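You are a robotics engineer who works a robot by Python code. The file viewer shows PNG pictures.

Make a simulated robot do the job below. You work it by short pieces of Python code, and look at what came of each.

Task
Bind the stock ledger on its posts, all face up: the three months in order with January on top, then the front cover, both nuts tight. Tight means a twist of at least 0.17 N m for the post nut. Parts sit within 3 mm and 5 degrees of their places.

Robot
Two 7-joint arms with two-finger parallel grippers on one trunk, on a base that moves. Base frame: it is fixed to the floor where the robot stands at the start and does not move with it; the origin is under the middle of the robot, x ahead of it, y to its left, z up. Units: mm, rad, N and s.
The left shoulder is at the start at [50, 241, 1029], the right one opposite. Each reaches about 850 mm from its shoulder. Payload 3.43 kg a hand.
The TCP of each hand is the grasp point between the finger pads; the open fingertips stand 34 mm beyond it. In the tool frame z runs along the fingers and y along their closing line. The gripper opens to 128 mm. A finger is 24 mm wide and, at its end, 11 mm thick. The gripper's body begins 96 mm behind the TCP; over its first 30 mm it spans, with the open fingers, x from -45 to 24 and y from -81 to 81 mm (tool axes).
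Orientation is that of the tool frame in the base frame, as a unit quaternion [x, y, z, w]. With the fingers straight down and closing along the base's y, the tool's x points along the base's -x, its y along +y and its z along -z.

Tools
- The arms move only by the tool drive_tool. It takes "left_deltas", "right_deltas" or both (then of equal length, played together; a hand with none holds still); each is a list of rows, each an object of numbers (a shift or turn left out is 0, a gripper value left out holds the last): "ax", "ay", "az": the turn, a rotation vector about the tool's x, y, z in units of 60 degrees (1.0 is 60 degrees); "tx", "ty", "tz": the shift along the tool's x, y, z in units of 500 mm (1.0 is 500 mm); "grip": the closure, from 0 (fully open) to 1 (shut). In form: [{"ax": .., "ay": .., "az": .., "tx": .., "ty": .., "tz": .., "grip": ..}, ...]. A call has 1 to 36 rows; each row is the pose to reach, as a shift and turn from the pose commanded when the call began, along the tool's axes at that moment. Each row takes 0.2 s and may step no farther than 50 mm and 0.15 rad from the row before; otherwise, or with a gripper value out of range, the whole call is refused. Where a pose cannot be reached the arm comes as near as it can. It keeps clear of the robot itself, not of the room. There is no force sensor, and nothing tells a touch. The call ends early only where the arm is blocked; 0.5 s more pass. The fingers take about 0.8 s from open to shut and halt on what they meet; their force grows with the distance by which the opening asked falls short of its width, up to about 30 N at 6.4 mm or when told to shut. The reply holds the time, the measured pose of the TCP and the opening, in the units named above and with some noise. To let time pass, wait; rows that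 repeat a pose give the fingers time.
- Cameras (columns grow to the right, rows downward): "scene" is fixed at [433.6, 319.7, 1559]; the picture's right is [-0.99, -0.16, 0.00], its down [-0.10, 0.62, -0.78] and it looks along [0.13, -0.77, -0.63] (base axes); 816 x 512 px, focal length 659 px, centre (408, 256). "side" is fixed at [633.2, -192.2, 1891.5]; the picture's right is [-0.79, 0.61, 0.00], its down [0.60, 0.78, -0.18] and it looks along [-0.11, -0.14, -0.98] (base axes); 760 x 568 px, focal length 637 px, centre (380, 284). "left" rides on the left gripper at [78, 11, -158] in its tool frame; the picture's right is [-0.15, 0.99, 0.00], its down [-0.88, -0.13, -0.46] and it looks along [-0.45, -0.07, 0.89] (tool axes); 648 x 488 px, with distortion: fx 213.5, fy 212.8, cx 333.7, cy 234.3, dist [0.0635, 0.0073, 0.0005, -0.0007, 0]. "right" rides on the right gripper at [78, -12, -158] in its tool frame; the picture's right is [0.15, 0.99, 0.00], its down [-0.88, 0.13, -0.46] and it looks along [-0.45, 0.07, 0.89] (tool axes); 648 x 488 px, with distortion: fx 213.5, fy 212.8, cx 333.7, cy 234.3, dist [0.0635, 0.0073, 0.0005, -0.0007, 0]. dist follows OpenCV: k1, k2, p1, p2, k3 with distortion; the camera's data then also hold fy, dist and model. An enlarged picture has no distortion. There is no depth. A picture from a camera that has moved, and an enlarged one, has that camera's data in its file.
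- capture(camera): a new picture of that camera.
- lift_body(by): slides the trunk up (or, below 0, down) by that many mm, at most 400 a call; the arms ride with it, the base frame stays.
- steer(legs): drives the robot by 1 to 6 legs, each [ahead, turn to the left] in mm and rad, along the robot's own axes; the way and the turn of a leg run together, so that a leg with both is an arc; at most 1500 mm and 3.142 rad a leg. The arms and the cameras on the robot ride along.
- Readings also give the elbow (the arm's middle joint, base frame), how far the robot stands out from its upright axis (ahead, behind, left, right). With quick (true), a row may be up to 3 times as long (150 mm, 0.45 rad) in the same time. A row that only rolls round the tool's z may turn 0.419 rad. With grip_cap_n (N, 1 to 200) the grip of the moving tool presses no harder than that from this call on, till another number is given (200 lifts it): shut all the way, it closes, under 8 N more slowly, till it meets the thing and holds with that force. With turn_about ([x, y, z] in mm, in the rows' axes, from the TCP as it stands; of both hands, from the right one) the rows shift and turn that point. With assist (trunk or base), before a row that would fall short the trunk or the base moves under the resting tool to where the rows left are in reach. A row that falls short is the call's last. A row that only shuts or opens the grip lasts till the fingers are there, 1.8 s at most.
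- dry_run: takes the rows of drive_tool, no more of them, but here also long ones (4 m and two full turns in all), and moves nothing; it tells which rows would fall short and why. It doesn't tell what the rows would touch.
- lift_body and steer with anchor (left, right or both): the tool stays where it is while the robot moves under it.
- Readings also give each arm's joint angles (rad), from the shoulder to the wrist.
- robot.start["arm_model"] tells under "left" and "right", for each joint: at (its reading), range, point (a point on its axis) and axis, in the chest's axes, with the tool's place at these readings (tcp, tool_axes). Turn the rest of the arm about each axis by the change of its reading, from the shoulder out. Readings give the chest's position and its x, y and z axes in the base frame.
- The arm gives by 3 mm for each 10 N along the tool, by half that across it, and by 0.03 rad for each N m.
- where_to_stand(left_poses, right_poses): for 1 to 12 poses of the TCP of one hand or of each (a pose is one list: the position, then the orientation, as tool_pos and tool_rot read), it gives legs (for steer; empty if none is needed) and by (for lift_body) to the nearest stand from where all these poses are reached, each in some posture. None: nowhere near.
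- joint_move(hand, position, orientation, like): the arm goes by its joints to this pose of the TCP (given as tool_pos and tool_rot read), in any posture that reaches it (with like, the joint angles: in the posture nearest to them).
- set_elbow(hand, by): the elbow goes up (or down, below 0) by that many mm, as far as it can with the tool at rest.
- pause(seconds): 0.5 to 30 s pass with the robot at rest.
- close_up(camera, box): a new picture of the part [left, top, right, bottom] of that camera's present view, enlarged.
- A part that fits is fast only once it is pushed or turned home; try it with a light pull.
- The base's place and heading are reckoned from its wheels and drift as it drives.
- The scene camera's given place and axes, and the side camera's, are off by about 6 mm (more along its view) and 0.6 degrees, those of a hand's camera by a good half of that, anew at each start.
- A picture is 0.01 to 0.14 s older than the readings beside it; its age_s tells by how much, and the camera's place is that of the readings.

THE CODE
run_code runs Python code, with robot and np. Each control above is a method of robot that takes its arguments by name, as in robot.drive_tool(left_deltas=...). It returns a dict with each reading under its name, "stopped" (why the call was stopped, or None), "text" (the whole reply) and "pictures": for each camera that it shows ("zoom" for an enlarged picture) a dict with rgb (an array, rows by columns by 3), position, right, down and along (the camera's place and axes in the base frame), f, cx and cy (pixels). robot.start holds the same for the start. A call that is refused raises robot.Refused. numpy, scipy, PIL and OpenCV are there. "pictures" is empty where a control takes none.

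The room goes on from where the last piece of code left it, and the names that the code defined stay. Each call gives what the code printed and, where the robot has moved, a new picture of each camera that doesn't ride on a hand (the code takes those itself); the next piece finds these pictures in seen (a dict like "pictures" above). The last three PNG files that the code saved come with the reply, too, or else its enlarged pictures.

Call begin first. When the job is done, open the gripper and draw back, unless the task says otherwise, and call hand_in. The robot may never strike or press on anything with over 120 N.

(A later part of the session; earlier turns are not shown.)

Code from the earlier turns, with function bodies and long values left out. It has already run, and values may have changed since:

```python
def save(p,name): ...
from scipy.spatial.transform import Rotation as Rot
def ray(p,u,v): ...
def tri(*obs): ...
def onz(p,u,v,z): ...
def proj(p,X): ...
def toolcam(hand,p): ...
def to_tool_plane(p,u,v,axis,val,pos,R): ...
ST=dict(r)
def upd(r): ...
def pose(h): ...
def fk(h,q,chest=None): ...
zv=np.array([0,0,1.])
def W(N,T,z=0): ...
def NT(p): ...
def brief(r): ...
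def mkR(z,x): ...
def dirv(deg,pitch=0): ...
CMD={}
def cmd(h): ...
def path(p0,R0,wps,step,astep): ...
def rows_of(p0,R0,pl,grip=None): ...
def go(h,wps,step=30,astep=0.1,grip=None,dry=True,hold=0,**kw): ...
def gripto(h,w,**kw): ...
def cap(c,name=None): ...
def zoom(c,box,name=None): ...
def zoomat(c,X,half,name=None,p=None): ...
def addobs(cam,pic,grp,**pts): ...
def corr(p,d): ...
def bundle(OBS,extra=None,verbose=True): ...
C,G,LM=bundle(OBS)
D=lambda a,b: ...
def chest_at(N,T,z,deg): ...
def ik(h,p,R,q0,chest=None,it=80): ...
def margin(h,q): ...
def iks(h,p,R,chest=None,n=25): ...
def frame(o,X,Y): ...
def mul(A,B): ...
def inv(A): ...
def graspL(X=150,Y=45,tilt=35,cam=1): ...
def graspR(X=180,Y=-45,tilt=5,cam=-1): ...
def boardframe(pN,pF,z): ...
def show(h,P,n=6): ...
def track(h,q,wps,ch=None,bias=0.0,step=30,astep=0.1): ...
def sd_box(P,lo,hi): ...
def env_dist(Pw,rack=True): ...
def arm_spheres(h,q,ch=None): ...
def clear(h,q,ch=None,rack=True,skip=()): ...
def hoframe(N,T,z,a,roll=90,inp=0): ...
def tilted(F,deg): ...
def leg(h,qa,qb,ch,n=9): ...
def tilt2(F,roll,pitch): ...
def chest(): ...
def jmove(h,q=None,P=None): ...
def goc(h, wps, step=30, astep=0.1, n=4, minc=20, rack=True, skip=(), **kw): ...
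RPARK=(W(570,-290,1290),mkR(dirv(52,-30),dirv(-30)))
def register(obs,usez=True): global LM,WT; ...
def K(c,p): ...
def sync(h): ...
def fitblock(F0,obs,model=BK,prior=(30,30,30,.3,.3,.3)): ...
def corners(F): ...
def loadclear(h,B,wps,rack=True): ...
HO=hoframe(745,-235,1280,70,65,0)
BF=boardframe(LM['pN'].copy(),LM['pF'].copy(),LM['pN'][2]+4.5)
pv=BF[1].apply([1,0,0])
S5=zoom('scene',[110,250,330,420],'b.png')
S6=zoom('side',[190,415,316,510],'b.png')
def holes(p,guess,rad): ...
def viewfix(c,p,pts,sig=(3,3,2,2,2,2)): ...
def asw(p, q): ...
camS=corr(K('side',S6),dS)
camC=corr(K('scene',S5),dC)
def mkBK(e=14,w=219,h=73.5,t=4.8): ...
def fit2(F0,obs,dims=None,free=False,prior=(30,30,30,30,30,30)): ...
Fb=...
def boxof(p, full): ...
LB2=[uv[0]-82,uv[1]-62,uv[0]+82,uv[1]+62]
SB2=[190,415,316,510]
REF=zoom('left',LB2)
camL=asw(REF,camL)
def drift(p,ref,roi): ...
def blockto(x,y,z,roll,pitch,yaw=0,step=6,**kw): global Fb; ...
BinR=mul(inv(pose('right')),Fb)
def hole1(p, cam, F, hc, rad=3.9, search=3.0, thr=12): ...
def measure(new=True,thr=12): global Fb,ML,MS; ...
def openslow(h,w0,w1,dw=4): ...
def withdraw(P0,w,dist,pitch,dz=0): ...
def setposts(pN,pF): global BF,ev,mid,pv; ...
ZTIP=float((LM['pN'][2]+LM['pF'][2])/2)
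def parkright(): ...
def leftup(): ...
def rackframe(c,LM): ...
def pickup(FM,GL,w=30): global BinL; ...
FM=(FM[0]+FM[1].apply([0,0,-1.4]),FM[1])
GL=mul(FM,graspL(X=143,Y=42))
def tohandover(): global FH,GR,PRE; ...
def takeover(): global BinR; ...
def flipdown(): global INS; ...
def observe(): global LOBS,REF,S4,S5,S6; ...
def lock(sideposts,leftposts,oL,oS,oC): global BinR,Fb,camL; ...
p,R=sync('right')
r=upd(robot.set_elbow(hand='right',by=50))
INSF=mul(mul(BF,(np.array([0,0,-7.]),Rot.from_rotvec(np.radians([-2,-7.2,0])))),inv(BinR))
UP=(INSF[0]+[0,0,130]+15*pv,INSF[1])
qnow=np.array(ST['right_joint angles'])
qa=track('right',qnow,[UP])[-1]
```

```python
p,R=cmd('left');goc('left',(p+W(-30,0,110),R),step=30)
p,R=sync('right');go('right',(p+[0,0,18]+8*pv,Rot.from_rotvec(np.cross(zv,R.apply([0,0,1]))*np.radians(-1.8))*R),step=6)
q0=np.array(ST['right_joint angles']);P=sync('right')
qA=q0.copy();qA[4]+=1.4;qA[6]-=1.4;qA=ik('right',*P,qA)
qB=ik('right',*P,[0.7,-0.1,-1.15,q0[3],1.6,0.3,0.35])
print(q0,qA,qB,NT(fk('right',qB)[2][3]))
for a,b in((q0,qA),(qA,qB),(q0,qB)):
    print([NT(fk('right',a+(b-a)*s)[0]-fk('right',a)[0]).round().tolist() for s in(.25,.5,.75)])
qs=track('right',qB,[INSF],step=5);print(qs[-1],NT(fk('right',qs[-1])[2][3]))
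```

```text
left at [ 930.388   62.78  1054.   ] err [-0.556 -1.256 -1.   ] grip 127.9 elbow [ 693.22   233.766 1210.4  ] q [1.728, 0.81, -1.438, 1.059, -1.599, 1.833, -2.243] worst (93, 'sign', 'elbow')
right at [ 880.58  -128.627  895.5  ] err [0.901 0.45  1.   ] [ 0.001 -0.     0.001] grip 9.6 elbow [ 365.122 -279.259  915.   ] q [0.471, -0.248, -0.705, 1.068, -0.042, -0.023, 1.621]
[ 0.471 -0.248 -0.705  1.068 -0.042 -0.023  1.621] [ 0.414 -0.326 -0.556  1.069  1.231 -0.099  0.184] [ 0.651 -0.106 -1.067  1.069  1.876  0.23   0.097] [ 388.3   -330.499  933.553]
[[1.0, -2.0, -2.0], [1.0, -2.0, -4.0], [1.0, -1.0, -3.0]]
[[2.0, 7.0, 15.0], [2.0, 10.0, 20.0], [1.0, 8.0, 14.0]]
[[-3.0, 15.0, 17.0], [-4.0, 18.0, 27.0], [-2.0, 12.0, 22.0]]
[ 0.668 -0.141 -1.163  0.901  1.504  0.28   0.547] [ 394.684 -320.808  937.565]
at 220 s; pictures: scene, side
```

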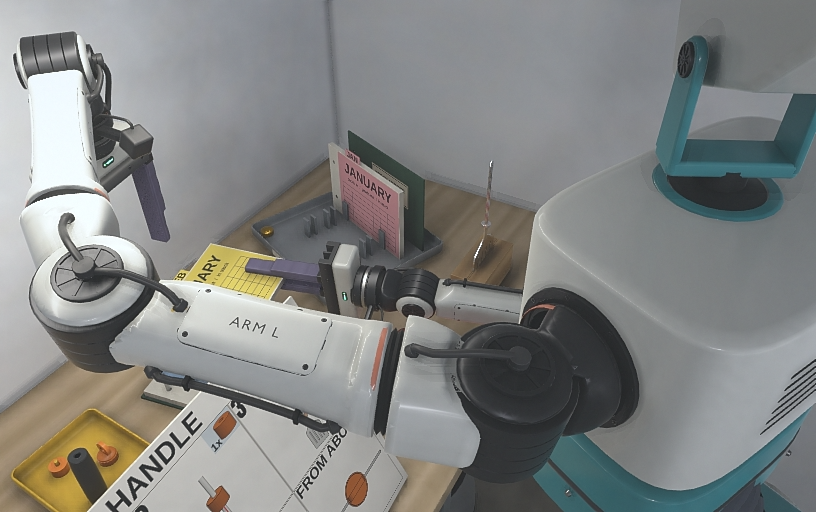

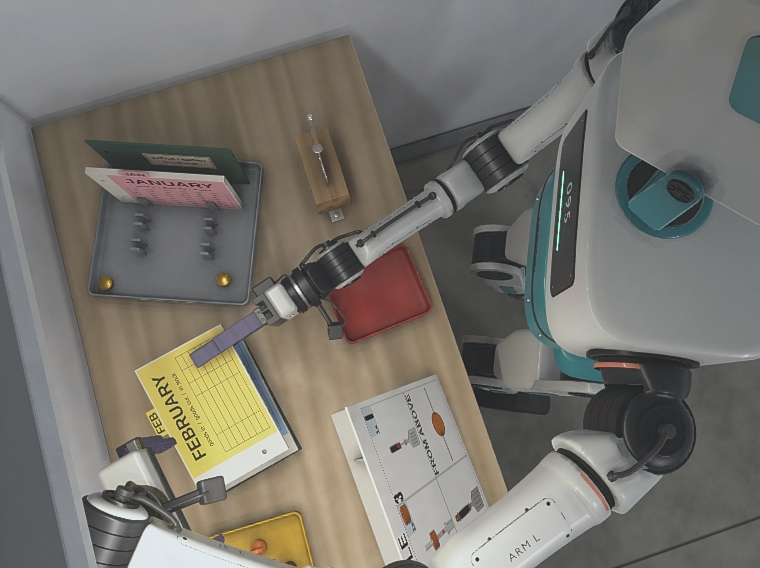

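```python
cands=[]
for s in np.linspace(0,1,9):
    seed=np.array([0.52,-0.2,-0.8,q0[3],0.9,0.06,0.75])*(1-s)+qB*s
    q=ik('right',*P,seed)
    if q is None: continue
    qs=track('right',q,[INSF],step=5);print(q.round(2),'->',qs[-1].round(2),'min q2',qs[:,1].min().round(2));cands.append((q,qs[-1]))
```

```text
[ 0.45 -0.27 -0.66  1.07  0.86 -0.04  0.67] -> [ 0.54 -0.22 -0.87  0.9   0.94  0.14  0.8 ] min q2 -0.27
[ 0.45 -0.28 -0.64  1.07  0.97 -0.05  0.54] -> [ 0.56 -0.21 -0.91  0.9   1.07  0.15  0.72] min q2 -0.27
[ 0.44 -0.29 -0.62  1.07  1.08 -0.06  0.4 ] -> [ 0.58 -0.19 -0.97  0.9   1.19  0.18  0.65] min q2 -0.28
[ 0.42 -0.31 -0.58  1.07  1.2  -0.08  0.25] -> [ 0.61 -0.17 -1.03  0.9   1.31  0.21  0.6 ] min q2 -0.29
[ 0.4  -0.35 -0.52  1.07  1.26 -0.12  0.12] -> [ 0.62 -0.16 -1.06  0.9   1.37  0.23  0.57] min q2 -0.32
[ 0.56 -0.16 -0.9   1.07  1.87  0.13 -0.08] -> [ 0.62 -0.16 -1.07  0.9   1.38  0.23  0.57] min q2 -0.21
[ 0.6  -0.14 -0.97  1.07  1.86  0.17  0.01] -> [ 0.64 -0.15 -1.1   0.9   1.43  0.25  0.56] min q2 -0.16
[ 0.64 -0.11 -1.04  1.07  1.87  0.21  0.07] -> [ 0.66 -0.14 -1.14  0.9   1.48  0.27  0.55] min q2 -0.14
[ 0.65 -0.11 -1.07  1.07  1.88  0.23  0.1 ] -> [ 0.67 -0.14 -1.16  0.9   1.5   0.28  0.55] min q2 -0.14
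at 220 s; pictures: none, as the robot has not moved
```

```python
PT=(INSF[0]+[0,0,28]+6*pv,Rot.from_rotvec(np.cross(zv,INSF[1].apply([0,0,1]))*np.radians(-1.5))*INSF[1])
qT=ik('right',*PT,[0.53,-0.21,-0.84,0.97,0.9,0.1,0.8]);qs=track('right',qT,[INSF],step=5);print(qT,'->',qs[-1],qs[:,1].min())
t0_,R0_,_,_=fk('right',q0);corrF=mul(inv((t0_,Rot.from_matrix(R0_))),P)
for s in np.linspace(0,1,6):
    t,Rm,_,_=fk('right',q0+(qT-q0)*s);F=mul(mul((t,Rot.from_matrix(Rm)),corrF),BinR);print(mul(inv(BF),F)[0].round(1),(q0+(qT-q0)*s)[:2].round(2))
```

```text
[ 0.502 -0.227 -0.773  0.998  0.892  0.054  0.762] -> [ 0.537 -0.222 -0.864  0.9    0.913  0.132  0.823] -0.2250406122587955
[ 7.1  1.7 41.6] [ 0.47 -0.25]
[ 3.5 -0.4 39. ] [ 0.48 -0.24]
[ 1.6 -1.4 36.4] [ 0.48 -0.24]
[ 1.4 -1.4 33.3] [ 0.49 -0.24]
[ 2.8 -0.5 29.4] [ 0.5  -0.23]
[ 5.7  1.2 24.2] [ 0.5  -0.23]
at 220 s; pictures: none, as the robot has not moved
```

```python
jmove('right',qT,PT);p,R=sync('right')
go('right',(p+18*pv+[0,0,6],R),step=6)
observe()
```

```text
right jmove None [ 879.498 -126.464  875.3  ] q [0.494, -0.239, -0.756, 0.99, 0.798, 0.052, 0.831] elbow [ 370.059 -279.424  916.5  ] (31, 'red', 'fore')
right at [ 884.194 -145.168  882.5  ] err [ 1.091 -1.068  1.2  ] [-0.001  0.001  0.001] grip 9.6 elbow [ 372.852 -296.042  920.9  ] q [0.52, -0.201, -0.761, 1.012, 0.815, 0.03, 0.859]
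left width 127.9 None
left at [961.329  62.253 943.   ] err [ 0.103 -1.984 -2.   ] grip 127.9 elbow [ 703.49   216.395 1167.6  ] q [1.534, 0.754, -1.464, 0.913, -1.642, 1.616, -2.34] worst (48, 'sign', 'elbow')
left {'H1': [237.0, 425.0], 'H2': [173.0, 82.0], 'TLf': [307.0, 529.0], 'TRf': [-450.0, 671.0], 'BRf': [-857.0, 47.0]} {'pN': [276.3, 77.2], 'pF': [320.1, 379.2]}
side {'H1': [148.0, 317.0], 'H2': [423.0, 162.0], 'TLf': [58.0, 433.0], 'TRf': [-344.0, -312.0], 'BRf': [163.0, -588.0]} {'pN': [494.7, 228.0], 'pF': [230.8, 379.9]}
scene {'H1': [257.0, 332.0], 'H2': [393.0, 367.0], 'TLf': [186.0, 339.0], 'TRf': [397.0, 51.0], 'BRf': [622.0, 99.0]} {'pN': [385.1, 451.5], 'pF': [250.4, 414.3]}
at 226 s; pictures: scene, side, c.png, a.png, b.png
```

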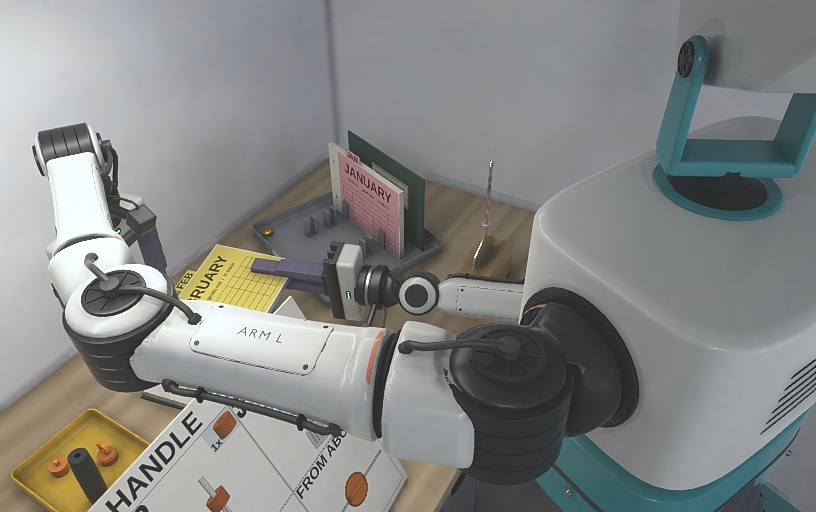

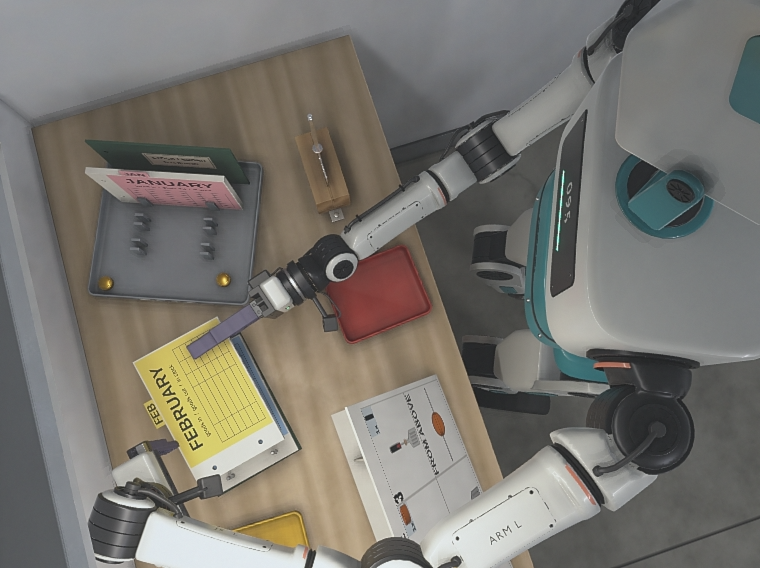

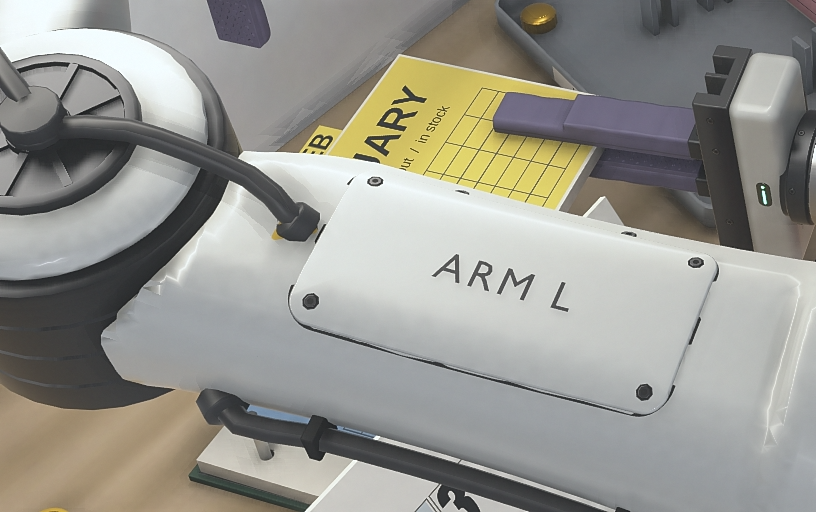

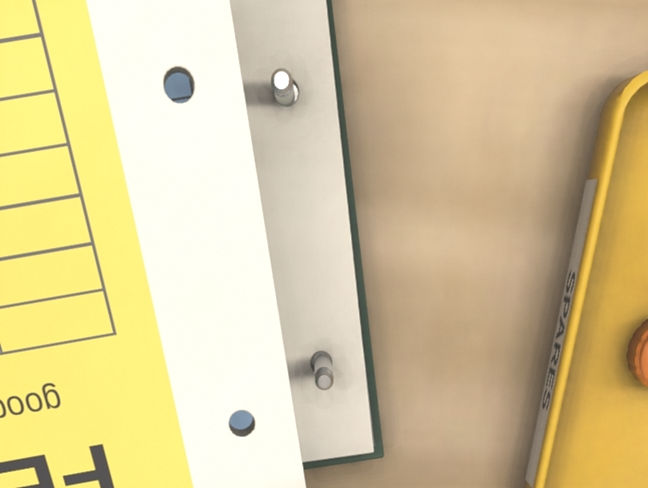

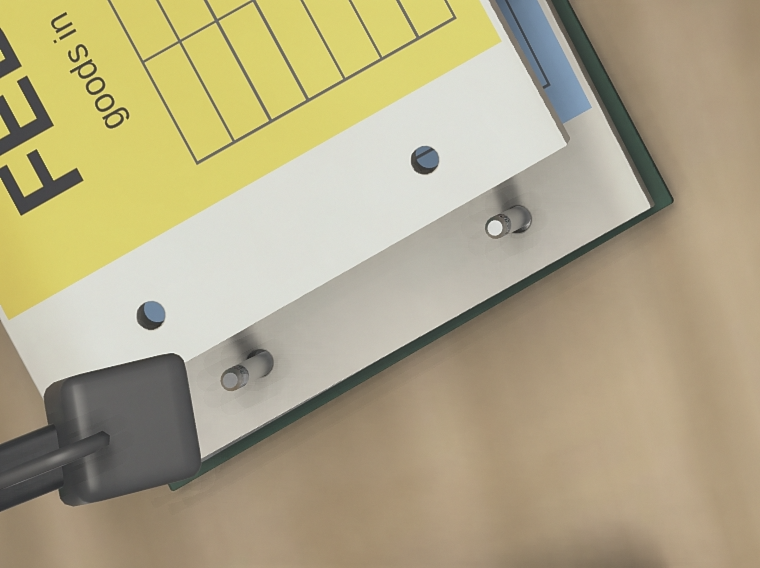

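```python
d=viewfix('left',REF,dict(pN=(281.5,80),pF=(324,380.5)));camL=corr(K('left',REF),d)
rel=measure()
blockto(-0.5,0,12,7.2,2);rel=measure()
blockto(-0.6,0,4,7.2,2,step=3);rel=measure()
```

```text
viewfix left [-1.27 -0.14 -0.83  0.11 -0.03 -0.28] [-0.2 -0.1  0.2  0.1]
drift [-0. -0.] 1.0 holes [(3.62, 31), (3.63, 33), (3.65, 32), (3.7, 35)]
rel [24.57  1.67 26.8 ] [-0.6  -7.3  -0.48] vs hand [ 0.1 -0.2 -1.7  0.   0.  -0.2] res [ 0.1 -0.4  0.2  1.9 -0.4 -0.   0.8 -0.4]
right at [ 878.876 -121.699  868.   ] err [ 0.652 -1.833  0.697] [ 0.003  0.003 -0.002] grip 9.6 elbow [ 365.477 -277.861  916.5  ] q [0.482, -0.258, -0.733, 0.983, 0.784, 0.021, 0.815]
drift [-0.  0.] 1.0 holes [(3.59, 30), (3.56, 28), (3.67, 33), (3.7, 38)]
rel [-0.24 -0.81 11.3 ] [-2.2  -7.36  0.44] vs hand [ 0.   0.2 -1.1  0.1  0.   0.2] res [-0.  -0.1 -0.7 -0.9 -0.4  0.3 -0.1  0.6]
right at [ 878.698 -120.595  860.   ] err [ 1.177 -1.226  0.637] [-0.003  0.002 -0.002] grip 9.6 elbow [ 370.891 -278.176  920.6  ] q [0.497, -0.246, -0.782, 0.948, 0.803, 0.075, 0.843]
drift [0.1 0.3] 1.0 holes [(3.71, 27), (3.59, 28), (3.75, 39), (3.68, 33)]
rel [-0.72 -0.56  4.83] [-1.69 -7.19 -0.2 ] vs hand [ 0.5 -1.2 -0.7  0.   0.  -0. ] res [ 0.4 -0.3  0.2  2.5 -0.3 -0.4  0.6 -0.4]
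at 229 s; pictures: scene, side, a.png, b.png
```

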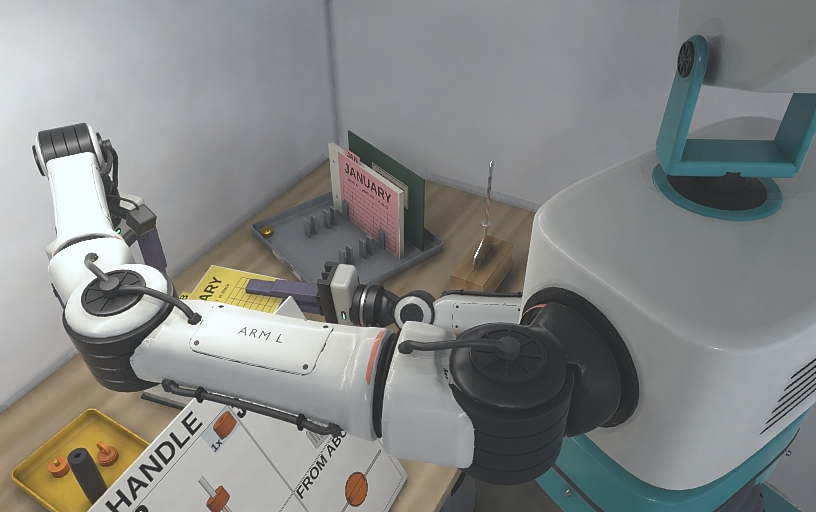

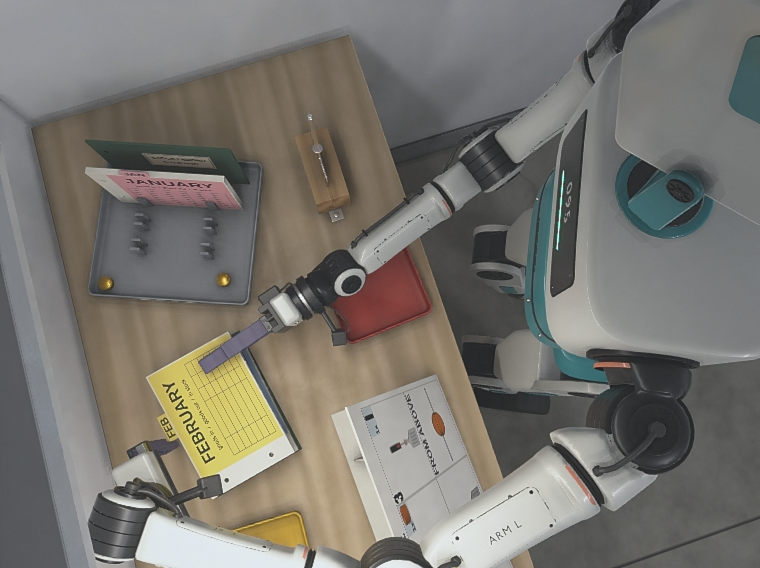

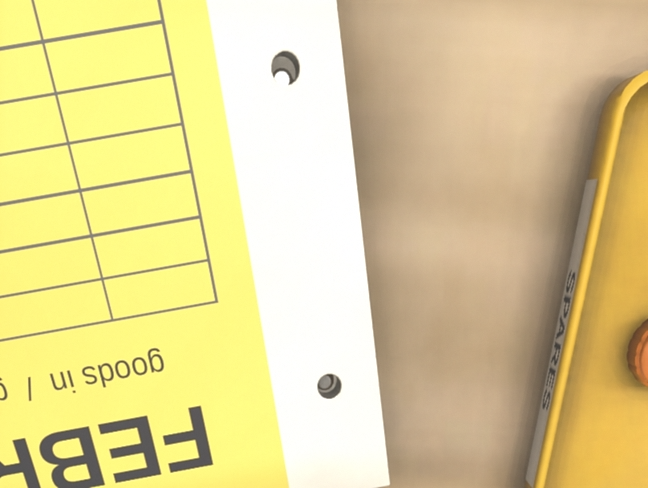

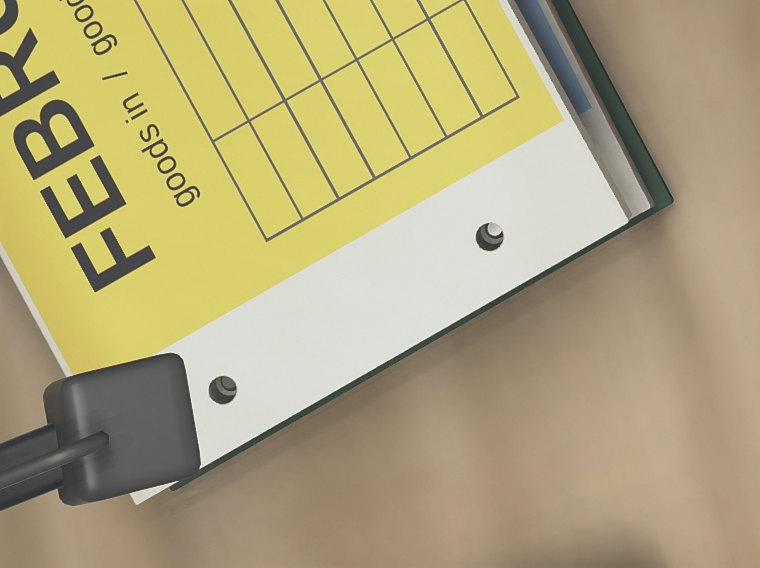

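```python
blockto(-0.5,0,-1.5,7.2,1.9,step=2);rel=measure()
dz=847.8-pose('right')[0][2];blockto(-0.2,0,rel[0][2]+dz,7.2,1.9,step=2);rel=measure()
```

```text
right at [ 881.139 -120.9    853.1  ] err [ 2.367 -1.422 -0.132] [-0.     0.002  0.003] grip 9.6 elbow [ 375.989 -282.102  922.1  ] q [0.525, -0.243, -0.822, 0.901, 0.817, 0.11, 0.878]
drift [0.1 0.3] 1.0 holes [(3.68, 33), (3.59, 30), (3.74, 39), (3.65, 34)]
rel [-1.08  1.1  -0.58] [-2.02 -6.95 -0.09] vs hand [-0.3 -1.3  0.5  0.1 -0.  -0.1] res [ 0.  -0.1 -0.2  0.8 -0.5  0.2  2.1 -0.2]
right at [ 879.165 -121.915  849.5  ] err [ 1.039 -1.424  0.91 ] [-0.008  0.003  0.003] grip 9.6 elbow [ 377.084 -290.306  924.   ] q [0.545, -0.225, -0.867, 0.883, 0.827, 0.141, 0.915]
drift [-0.1 -0.8] 1.0 holes [(3.6, 32), (3.59, 30), (3.65, 35), (3.66, 35)]
rel [-0.09 -0.32 -5.7 ] [-1.47 -7.18  0.07] vs hand [-0.  -0.1 -0.7  0.1 -0.  -0.1] res [-0.1 -0.1  0.1 -0.6 -0.8  0.4  0.  -0.2]
at 231 s; pictures: scene, side, a.png, b.png
```

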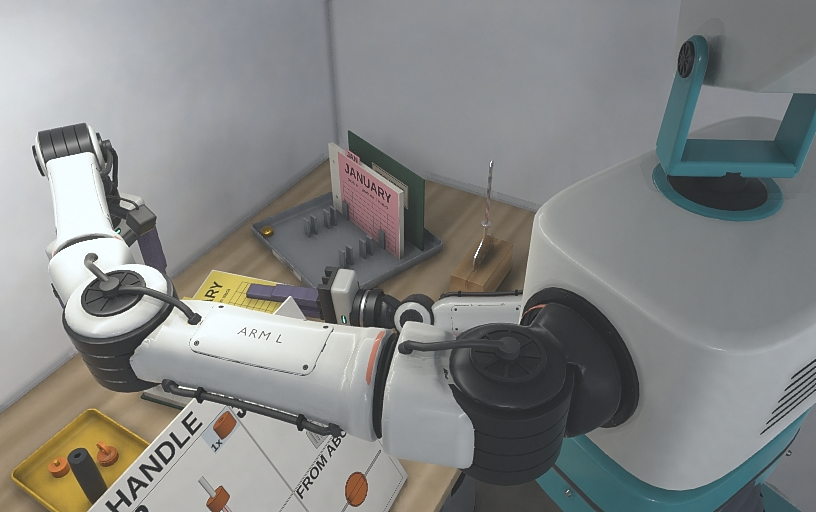

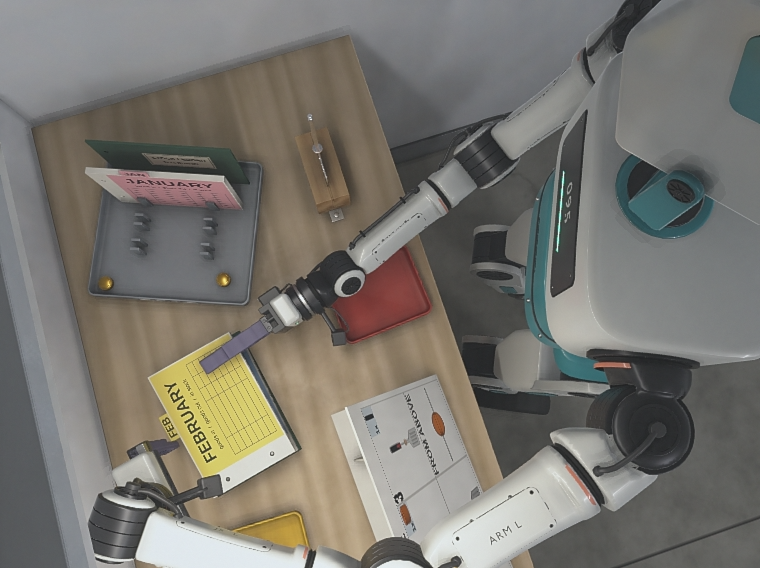

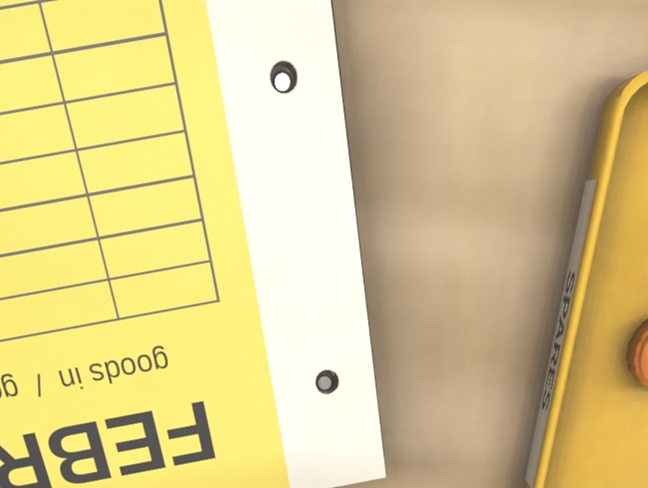

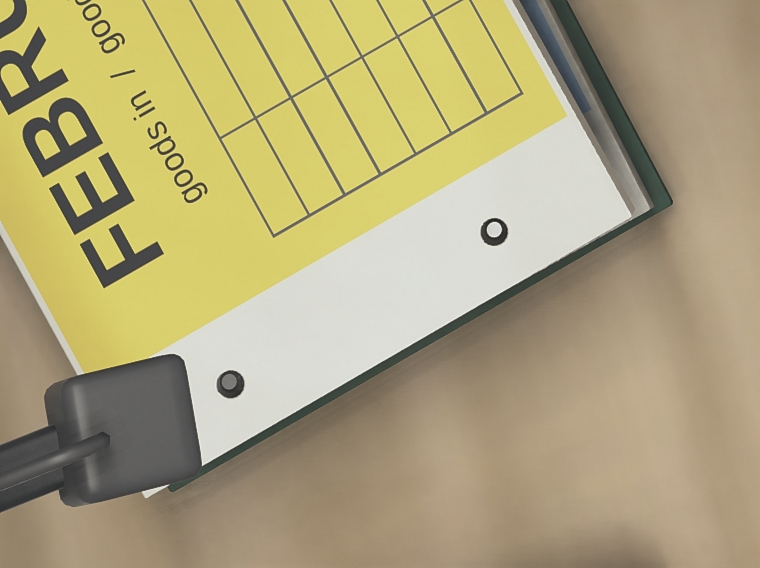

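```python
openslow('right',14,70)
ML=zoom('left',LB2,'a.png');MS=zoom('side',SB2,'b.png');F8=cap('right','c.png')
```

```text
right width 70.6 None [ 879.098 -121.727  849.5  ]
at 235 s; pictures: scene, side, a.png, b.png, c.png
```

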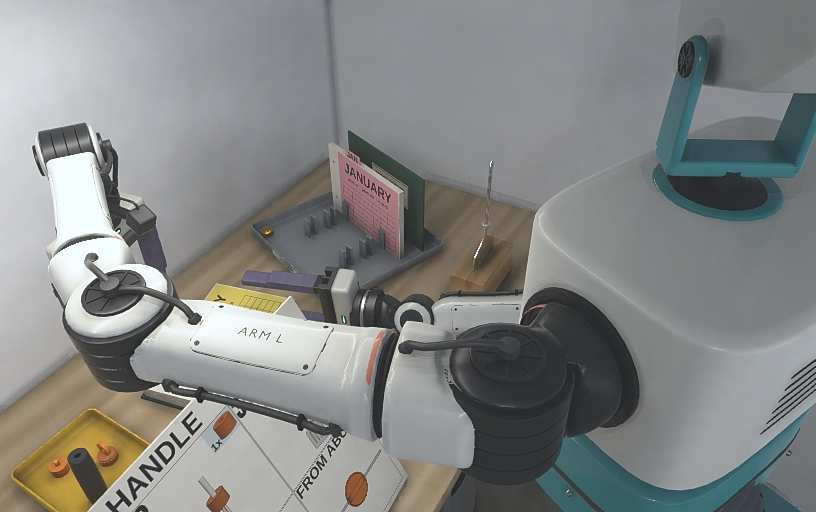

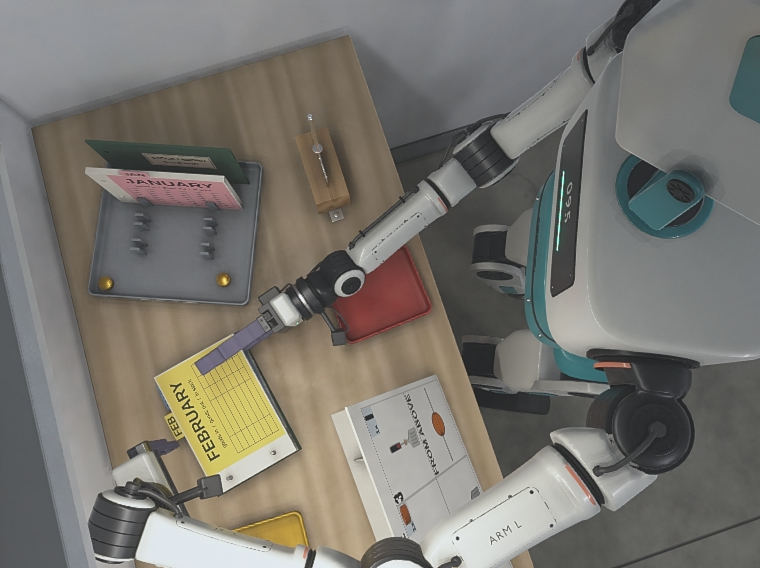

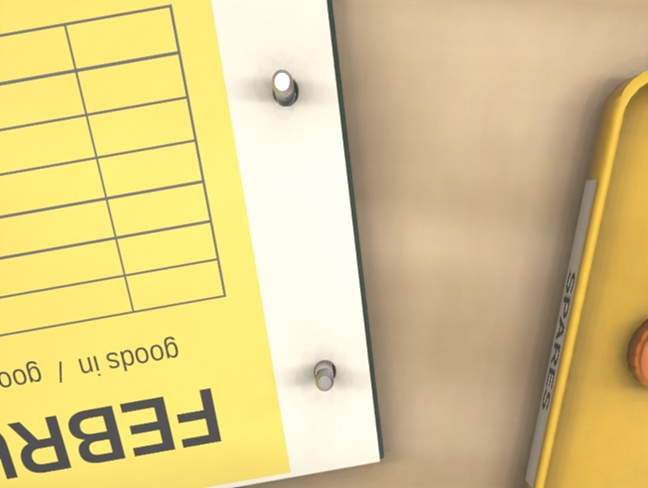

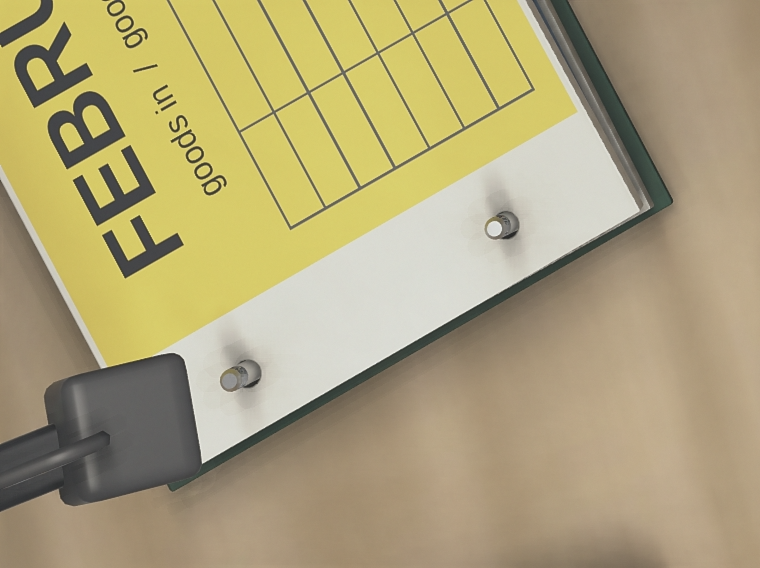

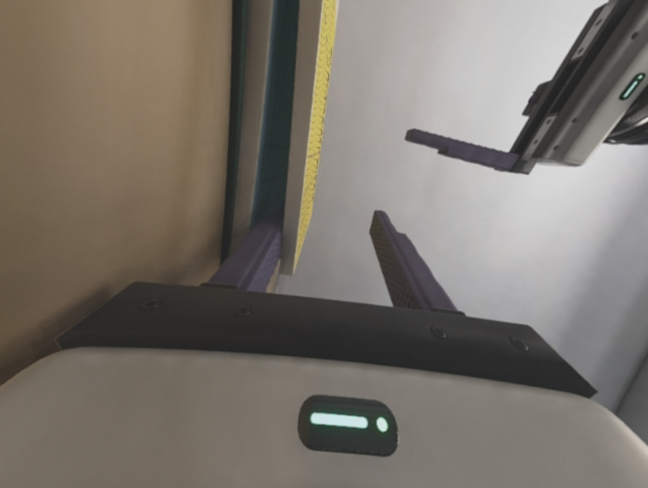

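```python
P0=cmd('right')
wps=[withdraw(P0,70,30,4,-1),withdraw(P0,70,52,7,-3),withdraw(P0,70,88,12,-4)]
qs=track('right',np.array(ST['right_joint angles']),wps,step=8,astep=0.03);print(qs.round(2),[clear('right',q) for q in qs])
```

```text
[[ 0.49 -0.23 -0.79  0.96  0.81  0.07  0.84]
 [ 0.43 -0.24 -0.71  1.02  0.78 -0.01  0.78]
 [ 0.37 -0.26 -0.64  1.09  0.74 -0.08  0.74]
 [ 0.32 -0.28 -0.58  1.14  0.68 -0.14  0.71]
 [ 0.28 -0.3  -0.54  1.19  0.64 -0.2   0.7 ]
 [ 0.25 -0.31 -0.5   1.24  0.6  -0.25  0.7 ]
 [ 0.21 -0.33 -0.48  1.28  0.55 -0.3   0.7 ]
 [ 0.18 -0.34 -0.45  1.32  0.51 -0.34  0.71]
 [ 0.16 -0.35 -0.44  1.36  0.48 -0.38  0.72]
 [ 0.13 -0.36 -0.42  1.4   0.44 -0.42  0.72]
 [ 0.11 -0.36 -0.41  1.44  0.41 -0.46  0.73]
 [ 0.08 -0.37 -0.4   1.48  0.38 -0.5   0.74]] [(11, 'table', 'body'), (14, 'table', 'body'), (17, 'table', 'body'), (16, 'red', 'body'), (12, 'red', 'body'), (10, 'red', 'body'), (9, 'red', 'body'), (10, 'red', 'body'), (12, 'red', 'body'), (13, 'red', 'body'), (15, 'red', 'body'), (17, 'red', 'body')]
at 235 s; pictures: none, as the robot has not moved
```

```python
def withdraw(P0,w,dist,pitch,dz=0,yaw=0):
    p,R=P0;tip=p+R.apply([0,-w/2,34]);d=R.apply([0,0,1]);d[2]=0;d/=np.linalg.norm(d)
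    Rn=Rot.from_rotvec(zv*np.radians(yaw))*Rot.from_rotvec(np.cross(zv,d)*np.radians(pitch))*R
    return tip-d*dist+[0,0,dz]-Rn.apply([0,-w/2,34]),Rn
for ys in((4,7,10),(6,10,14)):
    wps=[withdraw(P0,70,30,3.5,-1,ys[0]),withdraw(P0,70,52,7,-3,ys[1]),withdraw(P0,70,88,11,-4,ys[2])]
    qs=track('right',np.array(ST['right_joint angles']),wps,step=8,astep=0.03);print(qs[::2].round(2),qs[-1],[clear('right',q) for q in qs[::2]],clear('right',qs[-1]))
```

```text
[[ 0.51 -0.2  -0.84  0.95  0.83  0.08  0.89]
 [ 0.45 -0.17 -0.78  1.07  0.81 -0.04  0.85]
 [ 0.41 -0.14 -0.74  1.17  0.78 -0.15  0.84]
 [ 0.38 -0.11 -0.71  1.26  0.76 -0.26  0.85]
 [ 0.35 -0.09 -0.69  1.33  0.73 -0.33  0.87]
 [ 0.32 -0.06 -0.68  1.4   0.71 -0.4   0.89]] [ 0.314 -0.048 -0.672  1.435  0.703 -0.437  0.897] [(11, 'table', 'body'), (16, 'table', 'body'), (15, 'red', 'body'), (12, 'red', 'body'), (12, 'red', 'body'), (13, 'red', 'body')] (15, 'red', 'body')
[[ 0.53 -0.2  -0.86  0.94  0.83  0.1   0.91]
 [ 0.5  -0.15 -0.86  1.04  0.84  0.01  0.91]
 [ 0.49 -0.1  -0.86  1.12  0.84 -0.06  0.91]
 [ 0.49 -0.06 -0.86  1.18  0.85 -0.14  0.92]
 [ 0.49 -0.02 -0.86  1.24  0.86 -0.2   0.93]
 [ 0.47  0.02 -0.85  1.31  0.86 -0.27  0.95]
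 [ 0.46  0.06 -0.85  1.37  0.86 -0.33  0.96]] [ 0.454  0.083 -0.85   1.404  0.86  -0.355  0.969] [(11, 'table', 'body'), (15, 'table', 'body'), (18, 'table', 'body'), (14, 'blk', 'fore'), (11, 'blk', 'fore'), (12, 'blk', 'fore'), (15, 'red', 'body')] (15, 'blk', 'fore')
at 235 s; pictures: none, as the robot has not moved
```

```python
wps=[withdraw(P0,70,30,3.5,-1,5),withdraw(P0,70,52,7,-3,8),withdraw(P0,70,88,11.5,-4,11)]
go('right',wps[:2],step=8,astep=0.03);print(clear('right',ST['right_joint angles']))
go('right',wps[2],step=10,astep=0.03);print(clear('right',ST['right_joint angles']))
MS=zoom('side',[130,320,320,510],'a.png');F8=cap('right','c.png');S6=zoom('side',SB2,'b.png')
```

```text
right at [ 834.83 -138.42  850.6 ] err [ 1.326 -0.756  1.32 ] [-0.001 -0.001  0.004] grip 70.5 elbow [ 333.915 -315.519  896.3  ] q [0.41, -0.091, -0.742, 1.239, 0.836, -0.244, 0.82]
(15, 'red', 'body')
right at [ 802.277 -148.643  851.   ] err [ 0.02  -0.914  0.658] [-0.009  0.004  0.001] grip 70.5 elbow [ 309.421 -323.638  886.1  ] q [0.346, -0.024, -0.698, 1.414, 0.771, -0.426, 0.873]
(16, 'red', 'body')
at 239 s; pictures: scene, side, a.png, c.png, b.png
```

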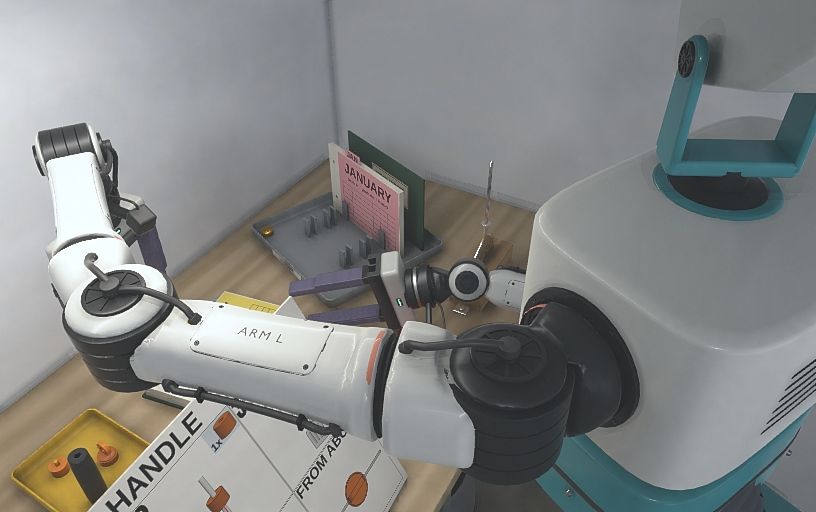

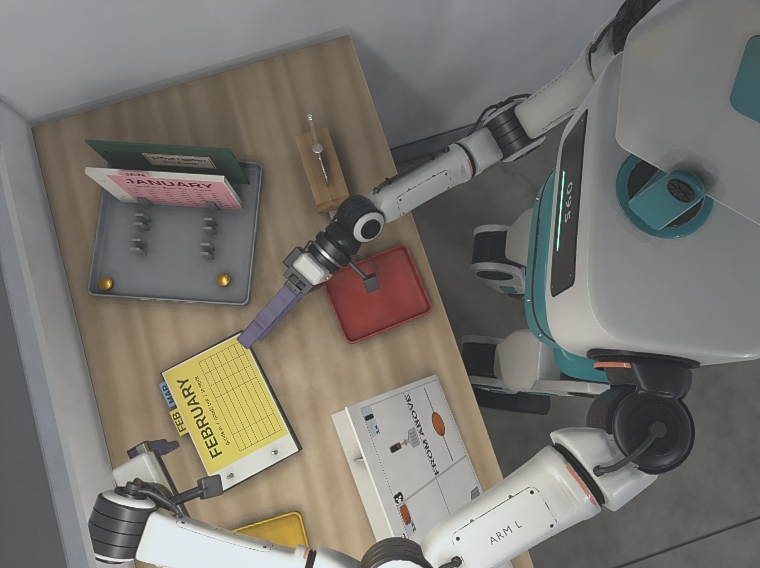

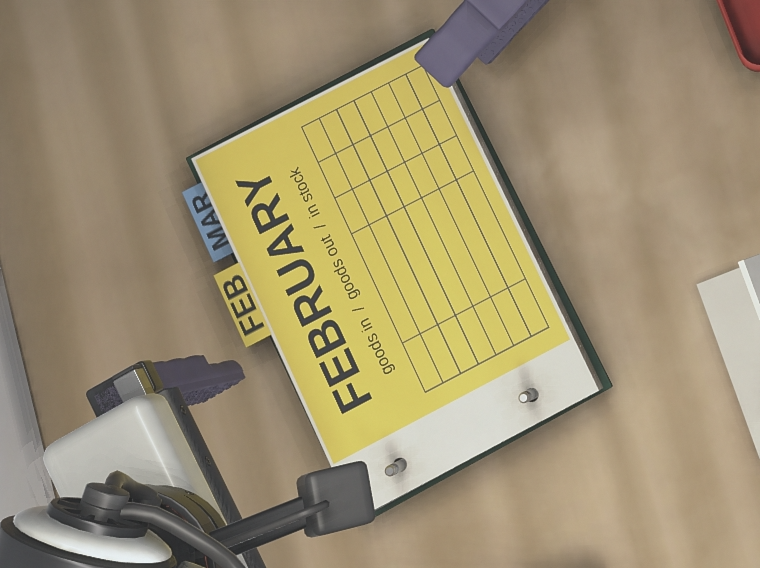

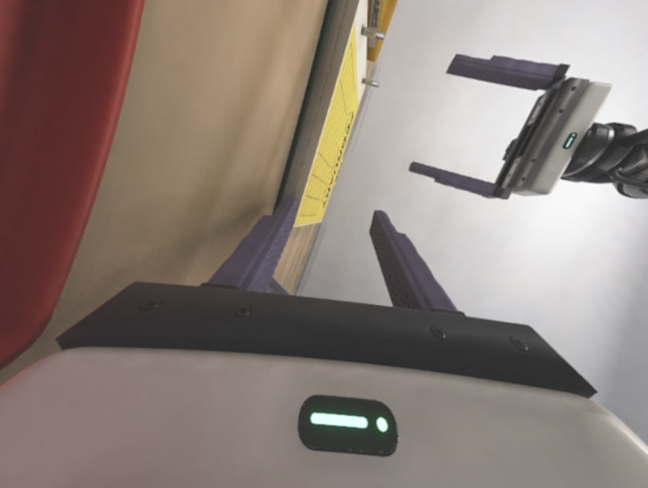

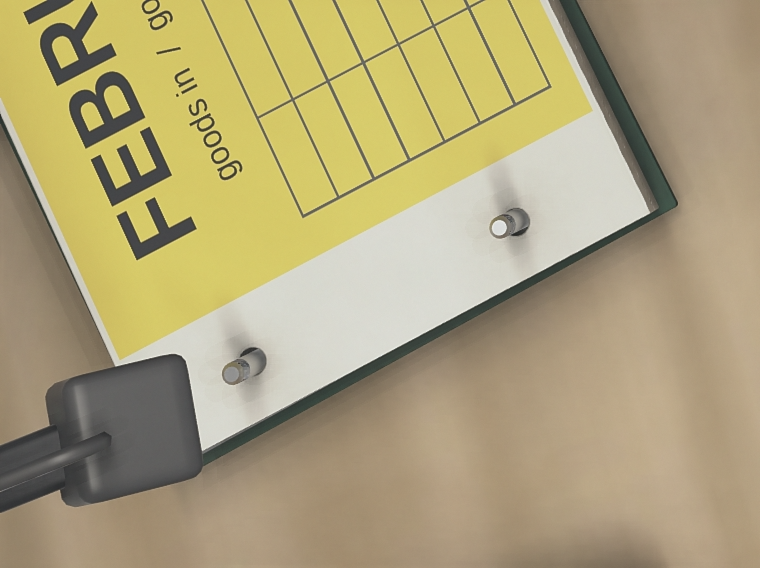

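```python
cs=asw(S6,camS);setposts(onz(cs,499,228,ZTIP),onz(cs,231,374,ZTIP))
def simcycle(q,tilt,elb=None):
    p,R=cmd('right')
    w1=[(p+[0,0,60],R),(W(830,-140,1080),R),(W(780,-190,1200),mkR(dirv(40,-10),-zv)),(W(690,-250,1270),RPARK[1]),RPARK]
    qs=track('right',q,w1);print('park',qs[-1].round(2),min(clear('right',x) for x in qs),'q2min',qs[:,1].min().round(2));q=qs[-1]
    g=graspR(X=175,tilt=tilt);G_=mul(HO,g);Pp=(G_[0]-G_[1].apply([0,0,90]),G_[1])
    qs=track('right',q,[(Pp[0]+W(-60,0,0),Pp[1]),Pp,G_]);print('hand',qs[-1].round(2),min(clear('right',x) for x in qs));q=qs[-1]
    I=mul(tilt2(BF,6,2),g);IF=mul(mul(BF,(np.array([0,0,-7.]),Rot.from_rotvec(np.radians([-2,-7.2,0])))),g)
    qs=track('right',q,[(W(830,-160,1220),mkR(dirv(40),-zv)),(I[0]+W(-10,0,230),I[1]),(I[0]+[0,0,35]+25*pv,I[1])]);print('flip',qs[-1].round(2),min(clear('right',x) for x in qs));q=qs[-1]
    qs=track('right',q,[(IF[0]+[0,0,20],IF[1]),IF],step=5);print('ins',qs[-1].round(2),min(clear('right',x,skip=('table',)) for x in qs),NT(fk('right',qs[-1])[2][3]).round())
for t in(5,14,18): print(t);simcycle(np.array(ST['right_joint angles']),t)
```

```text
posts [846.947  50.605 826.981] [925.465  64.712 826.981] span 79.78 angle 10.19
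5
park [ 0.91  1.11 -0.83  2.26  0.61  0.39 -0.54] (-24, 'wallR', 'elbow') q2min -0.27
hand [ 1.37  0.52 -1.24  1.44  0.24  0.7  -0.17] (-25, 'wallR', 'elbow')
flip [ 0.45 -0.22 -0.69  1.1   0.17 -0.06  1.43] (33, 'wallR', 'elbow')
ins [ 0.43 -0.29 -0.67  0.94  0.12  0.08  1.38] (11, 'red', 'cam') [ 360. -259.  915.]
14
park [ 0.91  1.11 -0.83  2.26  0.61  0.39 -0.54] (-24, 'wallR', 'elbow') q2min -0.27
hand [ 1.33  0.58 -1.21  1.63  0.32  0.44 -0.26] (-25, 'wallR', 'elbow')
flip [ 0.67 -0.03 -1.02  1.06  0.76  0.02  1.26] (19, 'blk', 'fore')
ins [ 0.66 -0.1  -1.09  0.92  0.74  0.14  1.26] (14, 'blk', 'fore') [ 391. -333.  939.]
18
park [ 0.91  1.11 -0.83  2.26  0.61  0.39 -0.54] (-24, 'wallR', 'elbow') q2min -0.27
hand [ 1.31  0.6  -1.19  1.7   0.38  0.32 -0.33] (-24, 'wallR', 'elbow')
flip [ 0.86  0.05 -1.34  1.03  1.15  0.15  1.2 ] (18, 'blk', 'fore')
ins [ 0.84 -0.04 -1.43  0.89  1.11  0.26  1.25] (7, 'blk', 'fore') [ 417. -364.  972.]
at 239 s; pictures: none, as the robot has not moved
```

```python
leftup()
p,R=cmd('right');goc('right',[(p+[0,0,60],R),(W(800,-130,1090),R)],step=25,minc=10)
QPARK=np.array([0.478,0.55,-0.168,2.262,-1.044,0.565,0.932])
qn=np.array(ST['right_joint angles'])
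for s in np.linspace(0,1,9):
    q=qn+(QPARK-qn)*s;print(clear('right',q),NT(fk('right',q)[0]).round())
print(leg('right',qn,QPARK,chest()))
```

```text
left at [ 787.543   88.589 1269.9  ] err [-2.457 -1.411 -0.1  ] grip 127.9 elbow [ 607.802  363.635 1228.7  ] q [2.053, 1.276, -1.127, 1.689, -1.223, 1.815, -2.176] worst (97, 'sign', 'elbow')
right at [ 800.499 -133.999 1091.7  ] err [ 0.499 -3.999  1.7  ] grip 70.5 elbow [ 393.752 -320.69   939.6  ] q [0.637, -0.173, -0.609, 1.801, 0.433, -1.063, 1.391] worst (70, 'spat', 'fore')
(99, 'spat', 'fore') [ 800. -135. 1092.]
(82, 'spat', 'fore') [ 816. -222. 1135.]
(72, 'spat', 'fore') [ 803. -298. 1186.]
(77, 'spat', 'cam') [ 768. -352. 1240.]
(69, 'spat', 'cam') [ 719. -377. 1288.]
(87, 'spat', 'cam') [ 667. -375. 1322.]
(108, 'wallR', 'elbow') [ 622. -351. 1334.]
(88, 'wallR', 'elbow') [ 588. -319. 1323.]
(70, 'wallR', 'elbow') [ 569. -290. 1289.]
(69, np.float64(166.10383241258185), np.float64(0.0), np.float64(388.55735593840535))
at 246 s; pictures: scene, side
```

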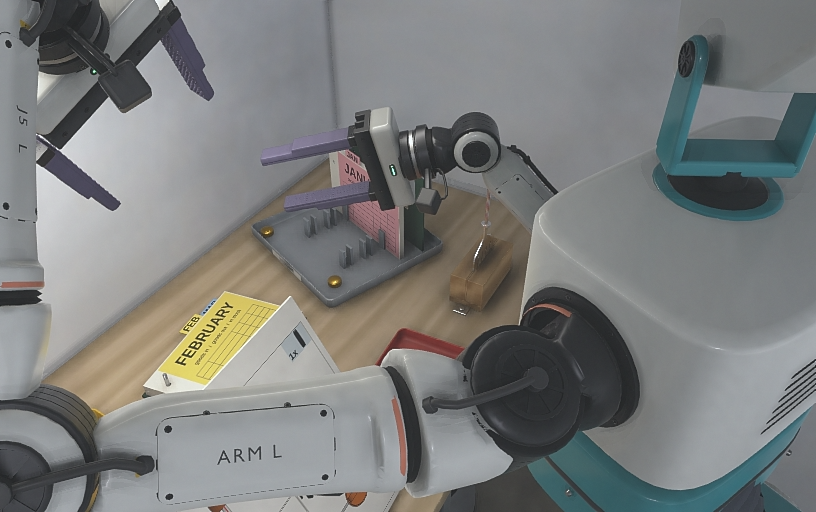

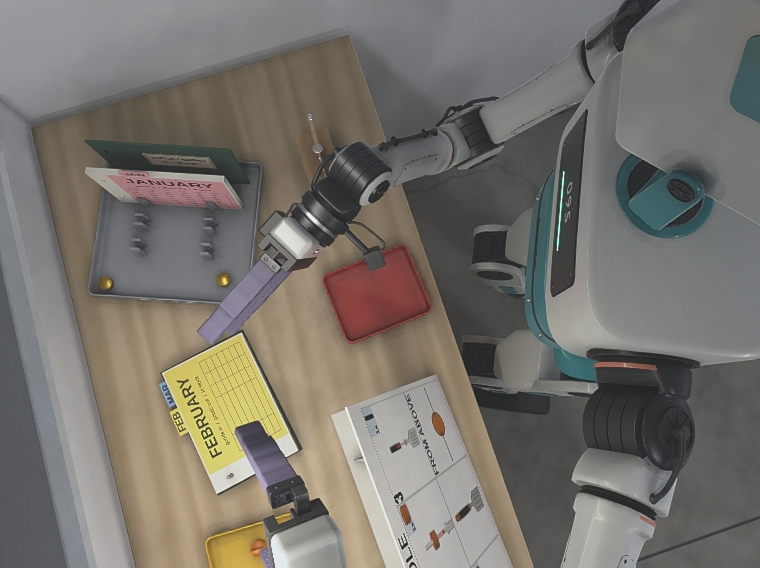

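```python
gripto('right',44);jmove('right',QPARK)
r=upd(robot.set_elbow(hand='left',by=45));CMD.pop('left',None);print(NT(ST['left_elbow']),ST['left_joint angles'])
def simhalf(q,tilt):
    g=graspR(X=175,tilt=tilt);G_=mul(HO,g);Pp=(G_[0]-G_[1].apply([0,0,90]),G_[1])
    qs=track('right',q,[(Pp[0]+W(-60,0,0),Pp[1]),Pp,G_]);print('hand',qs[-1].round(2),min(clear('right',x) for x in qs));q=qs[-1]
    I=mul(tilt2(BF,6,2),g);IF=mul(mul(BF,(np.array([0,0,-7.]),Rot.from_rotvec(np.radians([-2,-7.2,0])))),g)
    qs=track('right',q,[(W(830,-160,1220),mkR(dirv(40),-zv)),(I[0]+W(-10,0,230),I[1]),(I[0]+[0,0,35]+25*pv,I[1])]);print('flip',qs[-1].round(2),min(clear('right',x) for x in qs),qs[:,6].max().round(2));q=qs[-1]
    qs=track('right',q,[(IF[0]+[0,0,20],IF[1]),IF],step=5);print('ins',qs[-1].round(2),min(clear('right',x,skip=('table',)) for x in qs),NT(fk('right',qs[-1])[2][3]).round())
for t in(10,13): print(t);simhalf(np.array(ST['right_joint angles']),t)
FM=rackframe('j',LM);GL=mul(FM,graspL(X=143,Y=42))
qs=track('left',np.array(ST['left_joint angles']),[(W(850,-150,1130),mkR(dirv(-30,55),-dirv(-21))),(GL[0]+[0,0,130],GL[1]),GL,(GL[0]+[0,0,190],GL[1])]);print(qs[-12:].round(2),[clear('left',q) for q in qs[-12:]])
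```

```text
right width 44.0 None
right jmove None [ 569.398 -289.525 1289.6  ] q [-0.812, 2.086, 0.698, 2.258, -1.775, -0.932, 2.039] elbow [ 193.322 -586.497 1272.5  ] (-19, 'wallR', 'elbow')
[ 567.683  385.949 1270.3  ] [2.786, 1.272, -2.03, 1.684, -1.047, 1.62, -2.271]
10
Traceback (most recent call last):
  File "code71", line 10, in <module>
    for t in(10,13): print(t);simhalf(np.array(ST['right_joint angles']),t)
                              ~~~~~~~^^^^^^^^^^^^^^^^^^^^^^^^^^^^^^^^^^^^^^
  File "code71", line 6, in simhalf
    qs=track('right',q,[(Pp[0]+W(-60,0,0),Pp[1]),Pp,G_]);print('hand',qs[-1].round(2),min(clear('right',x) for x in qs));q=qs[-1]
                                                                      ~~^^^^
TypeError: 'NoneType' object is not subscriptable
at 254 s; pictures: scene, side
```

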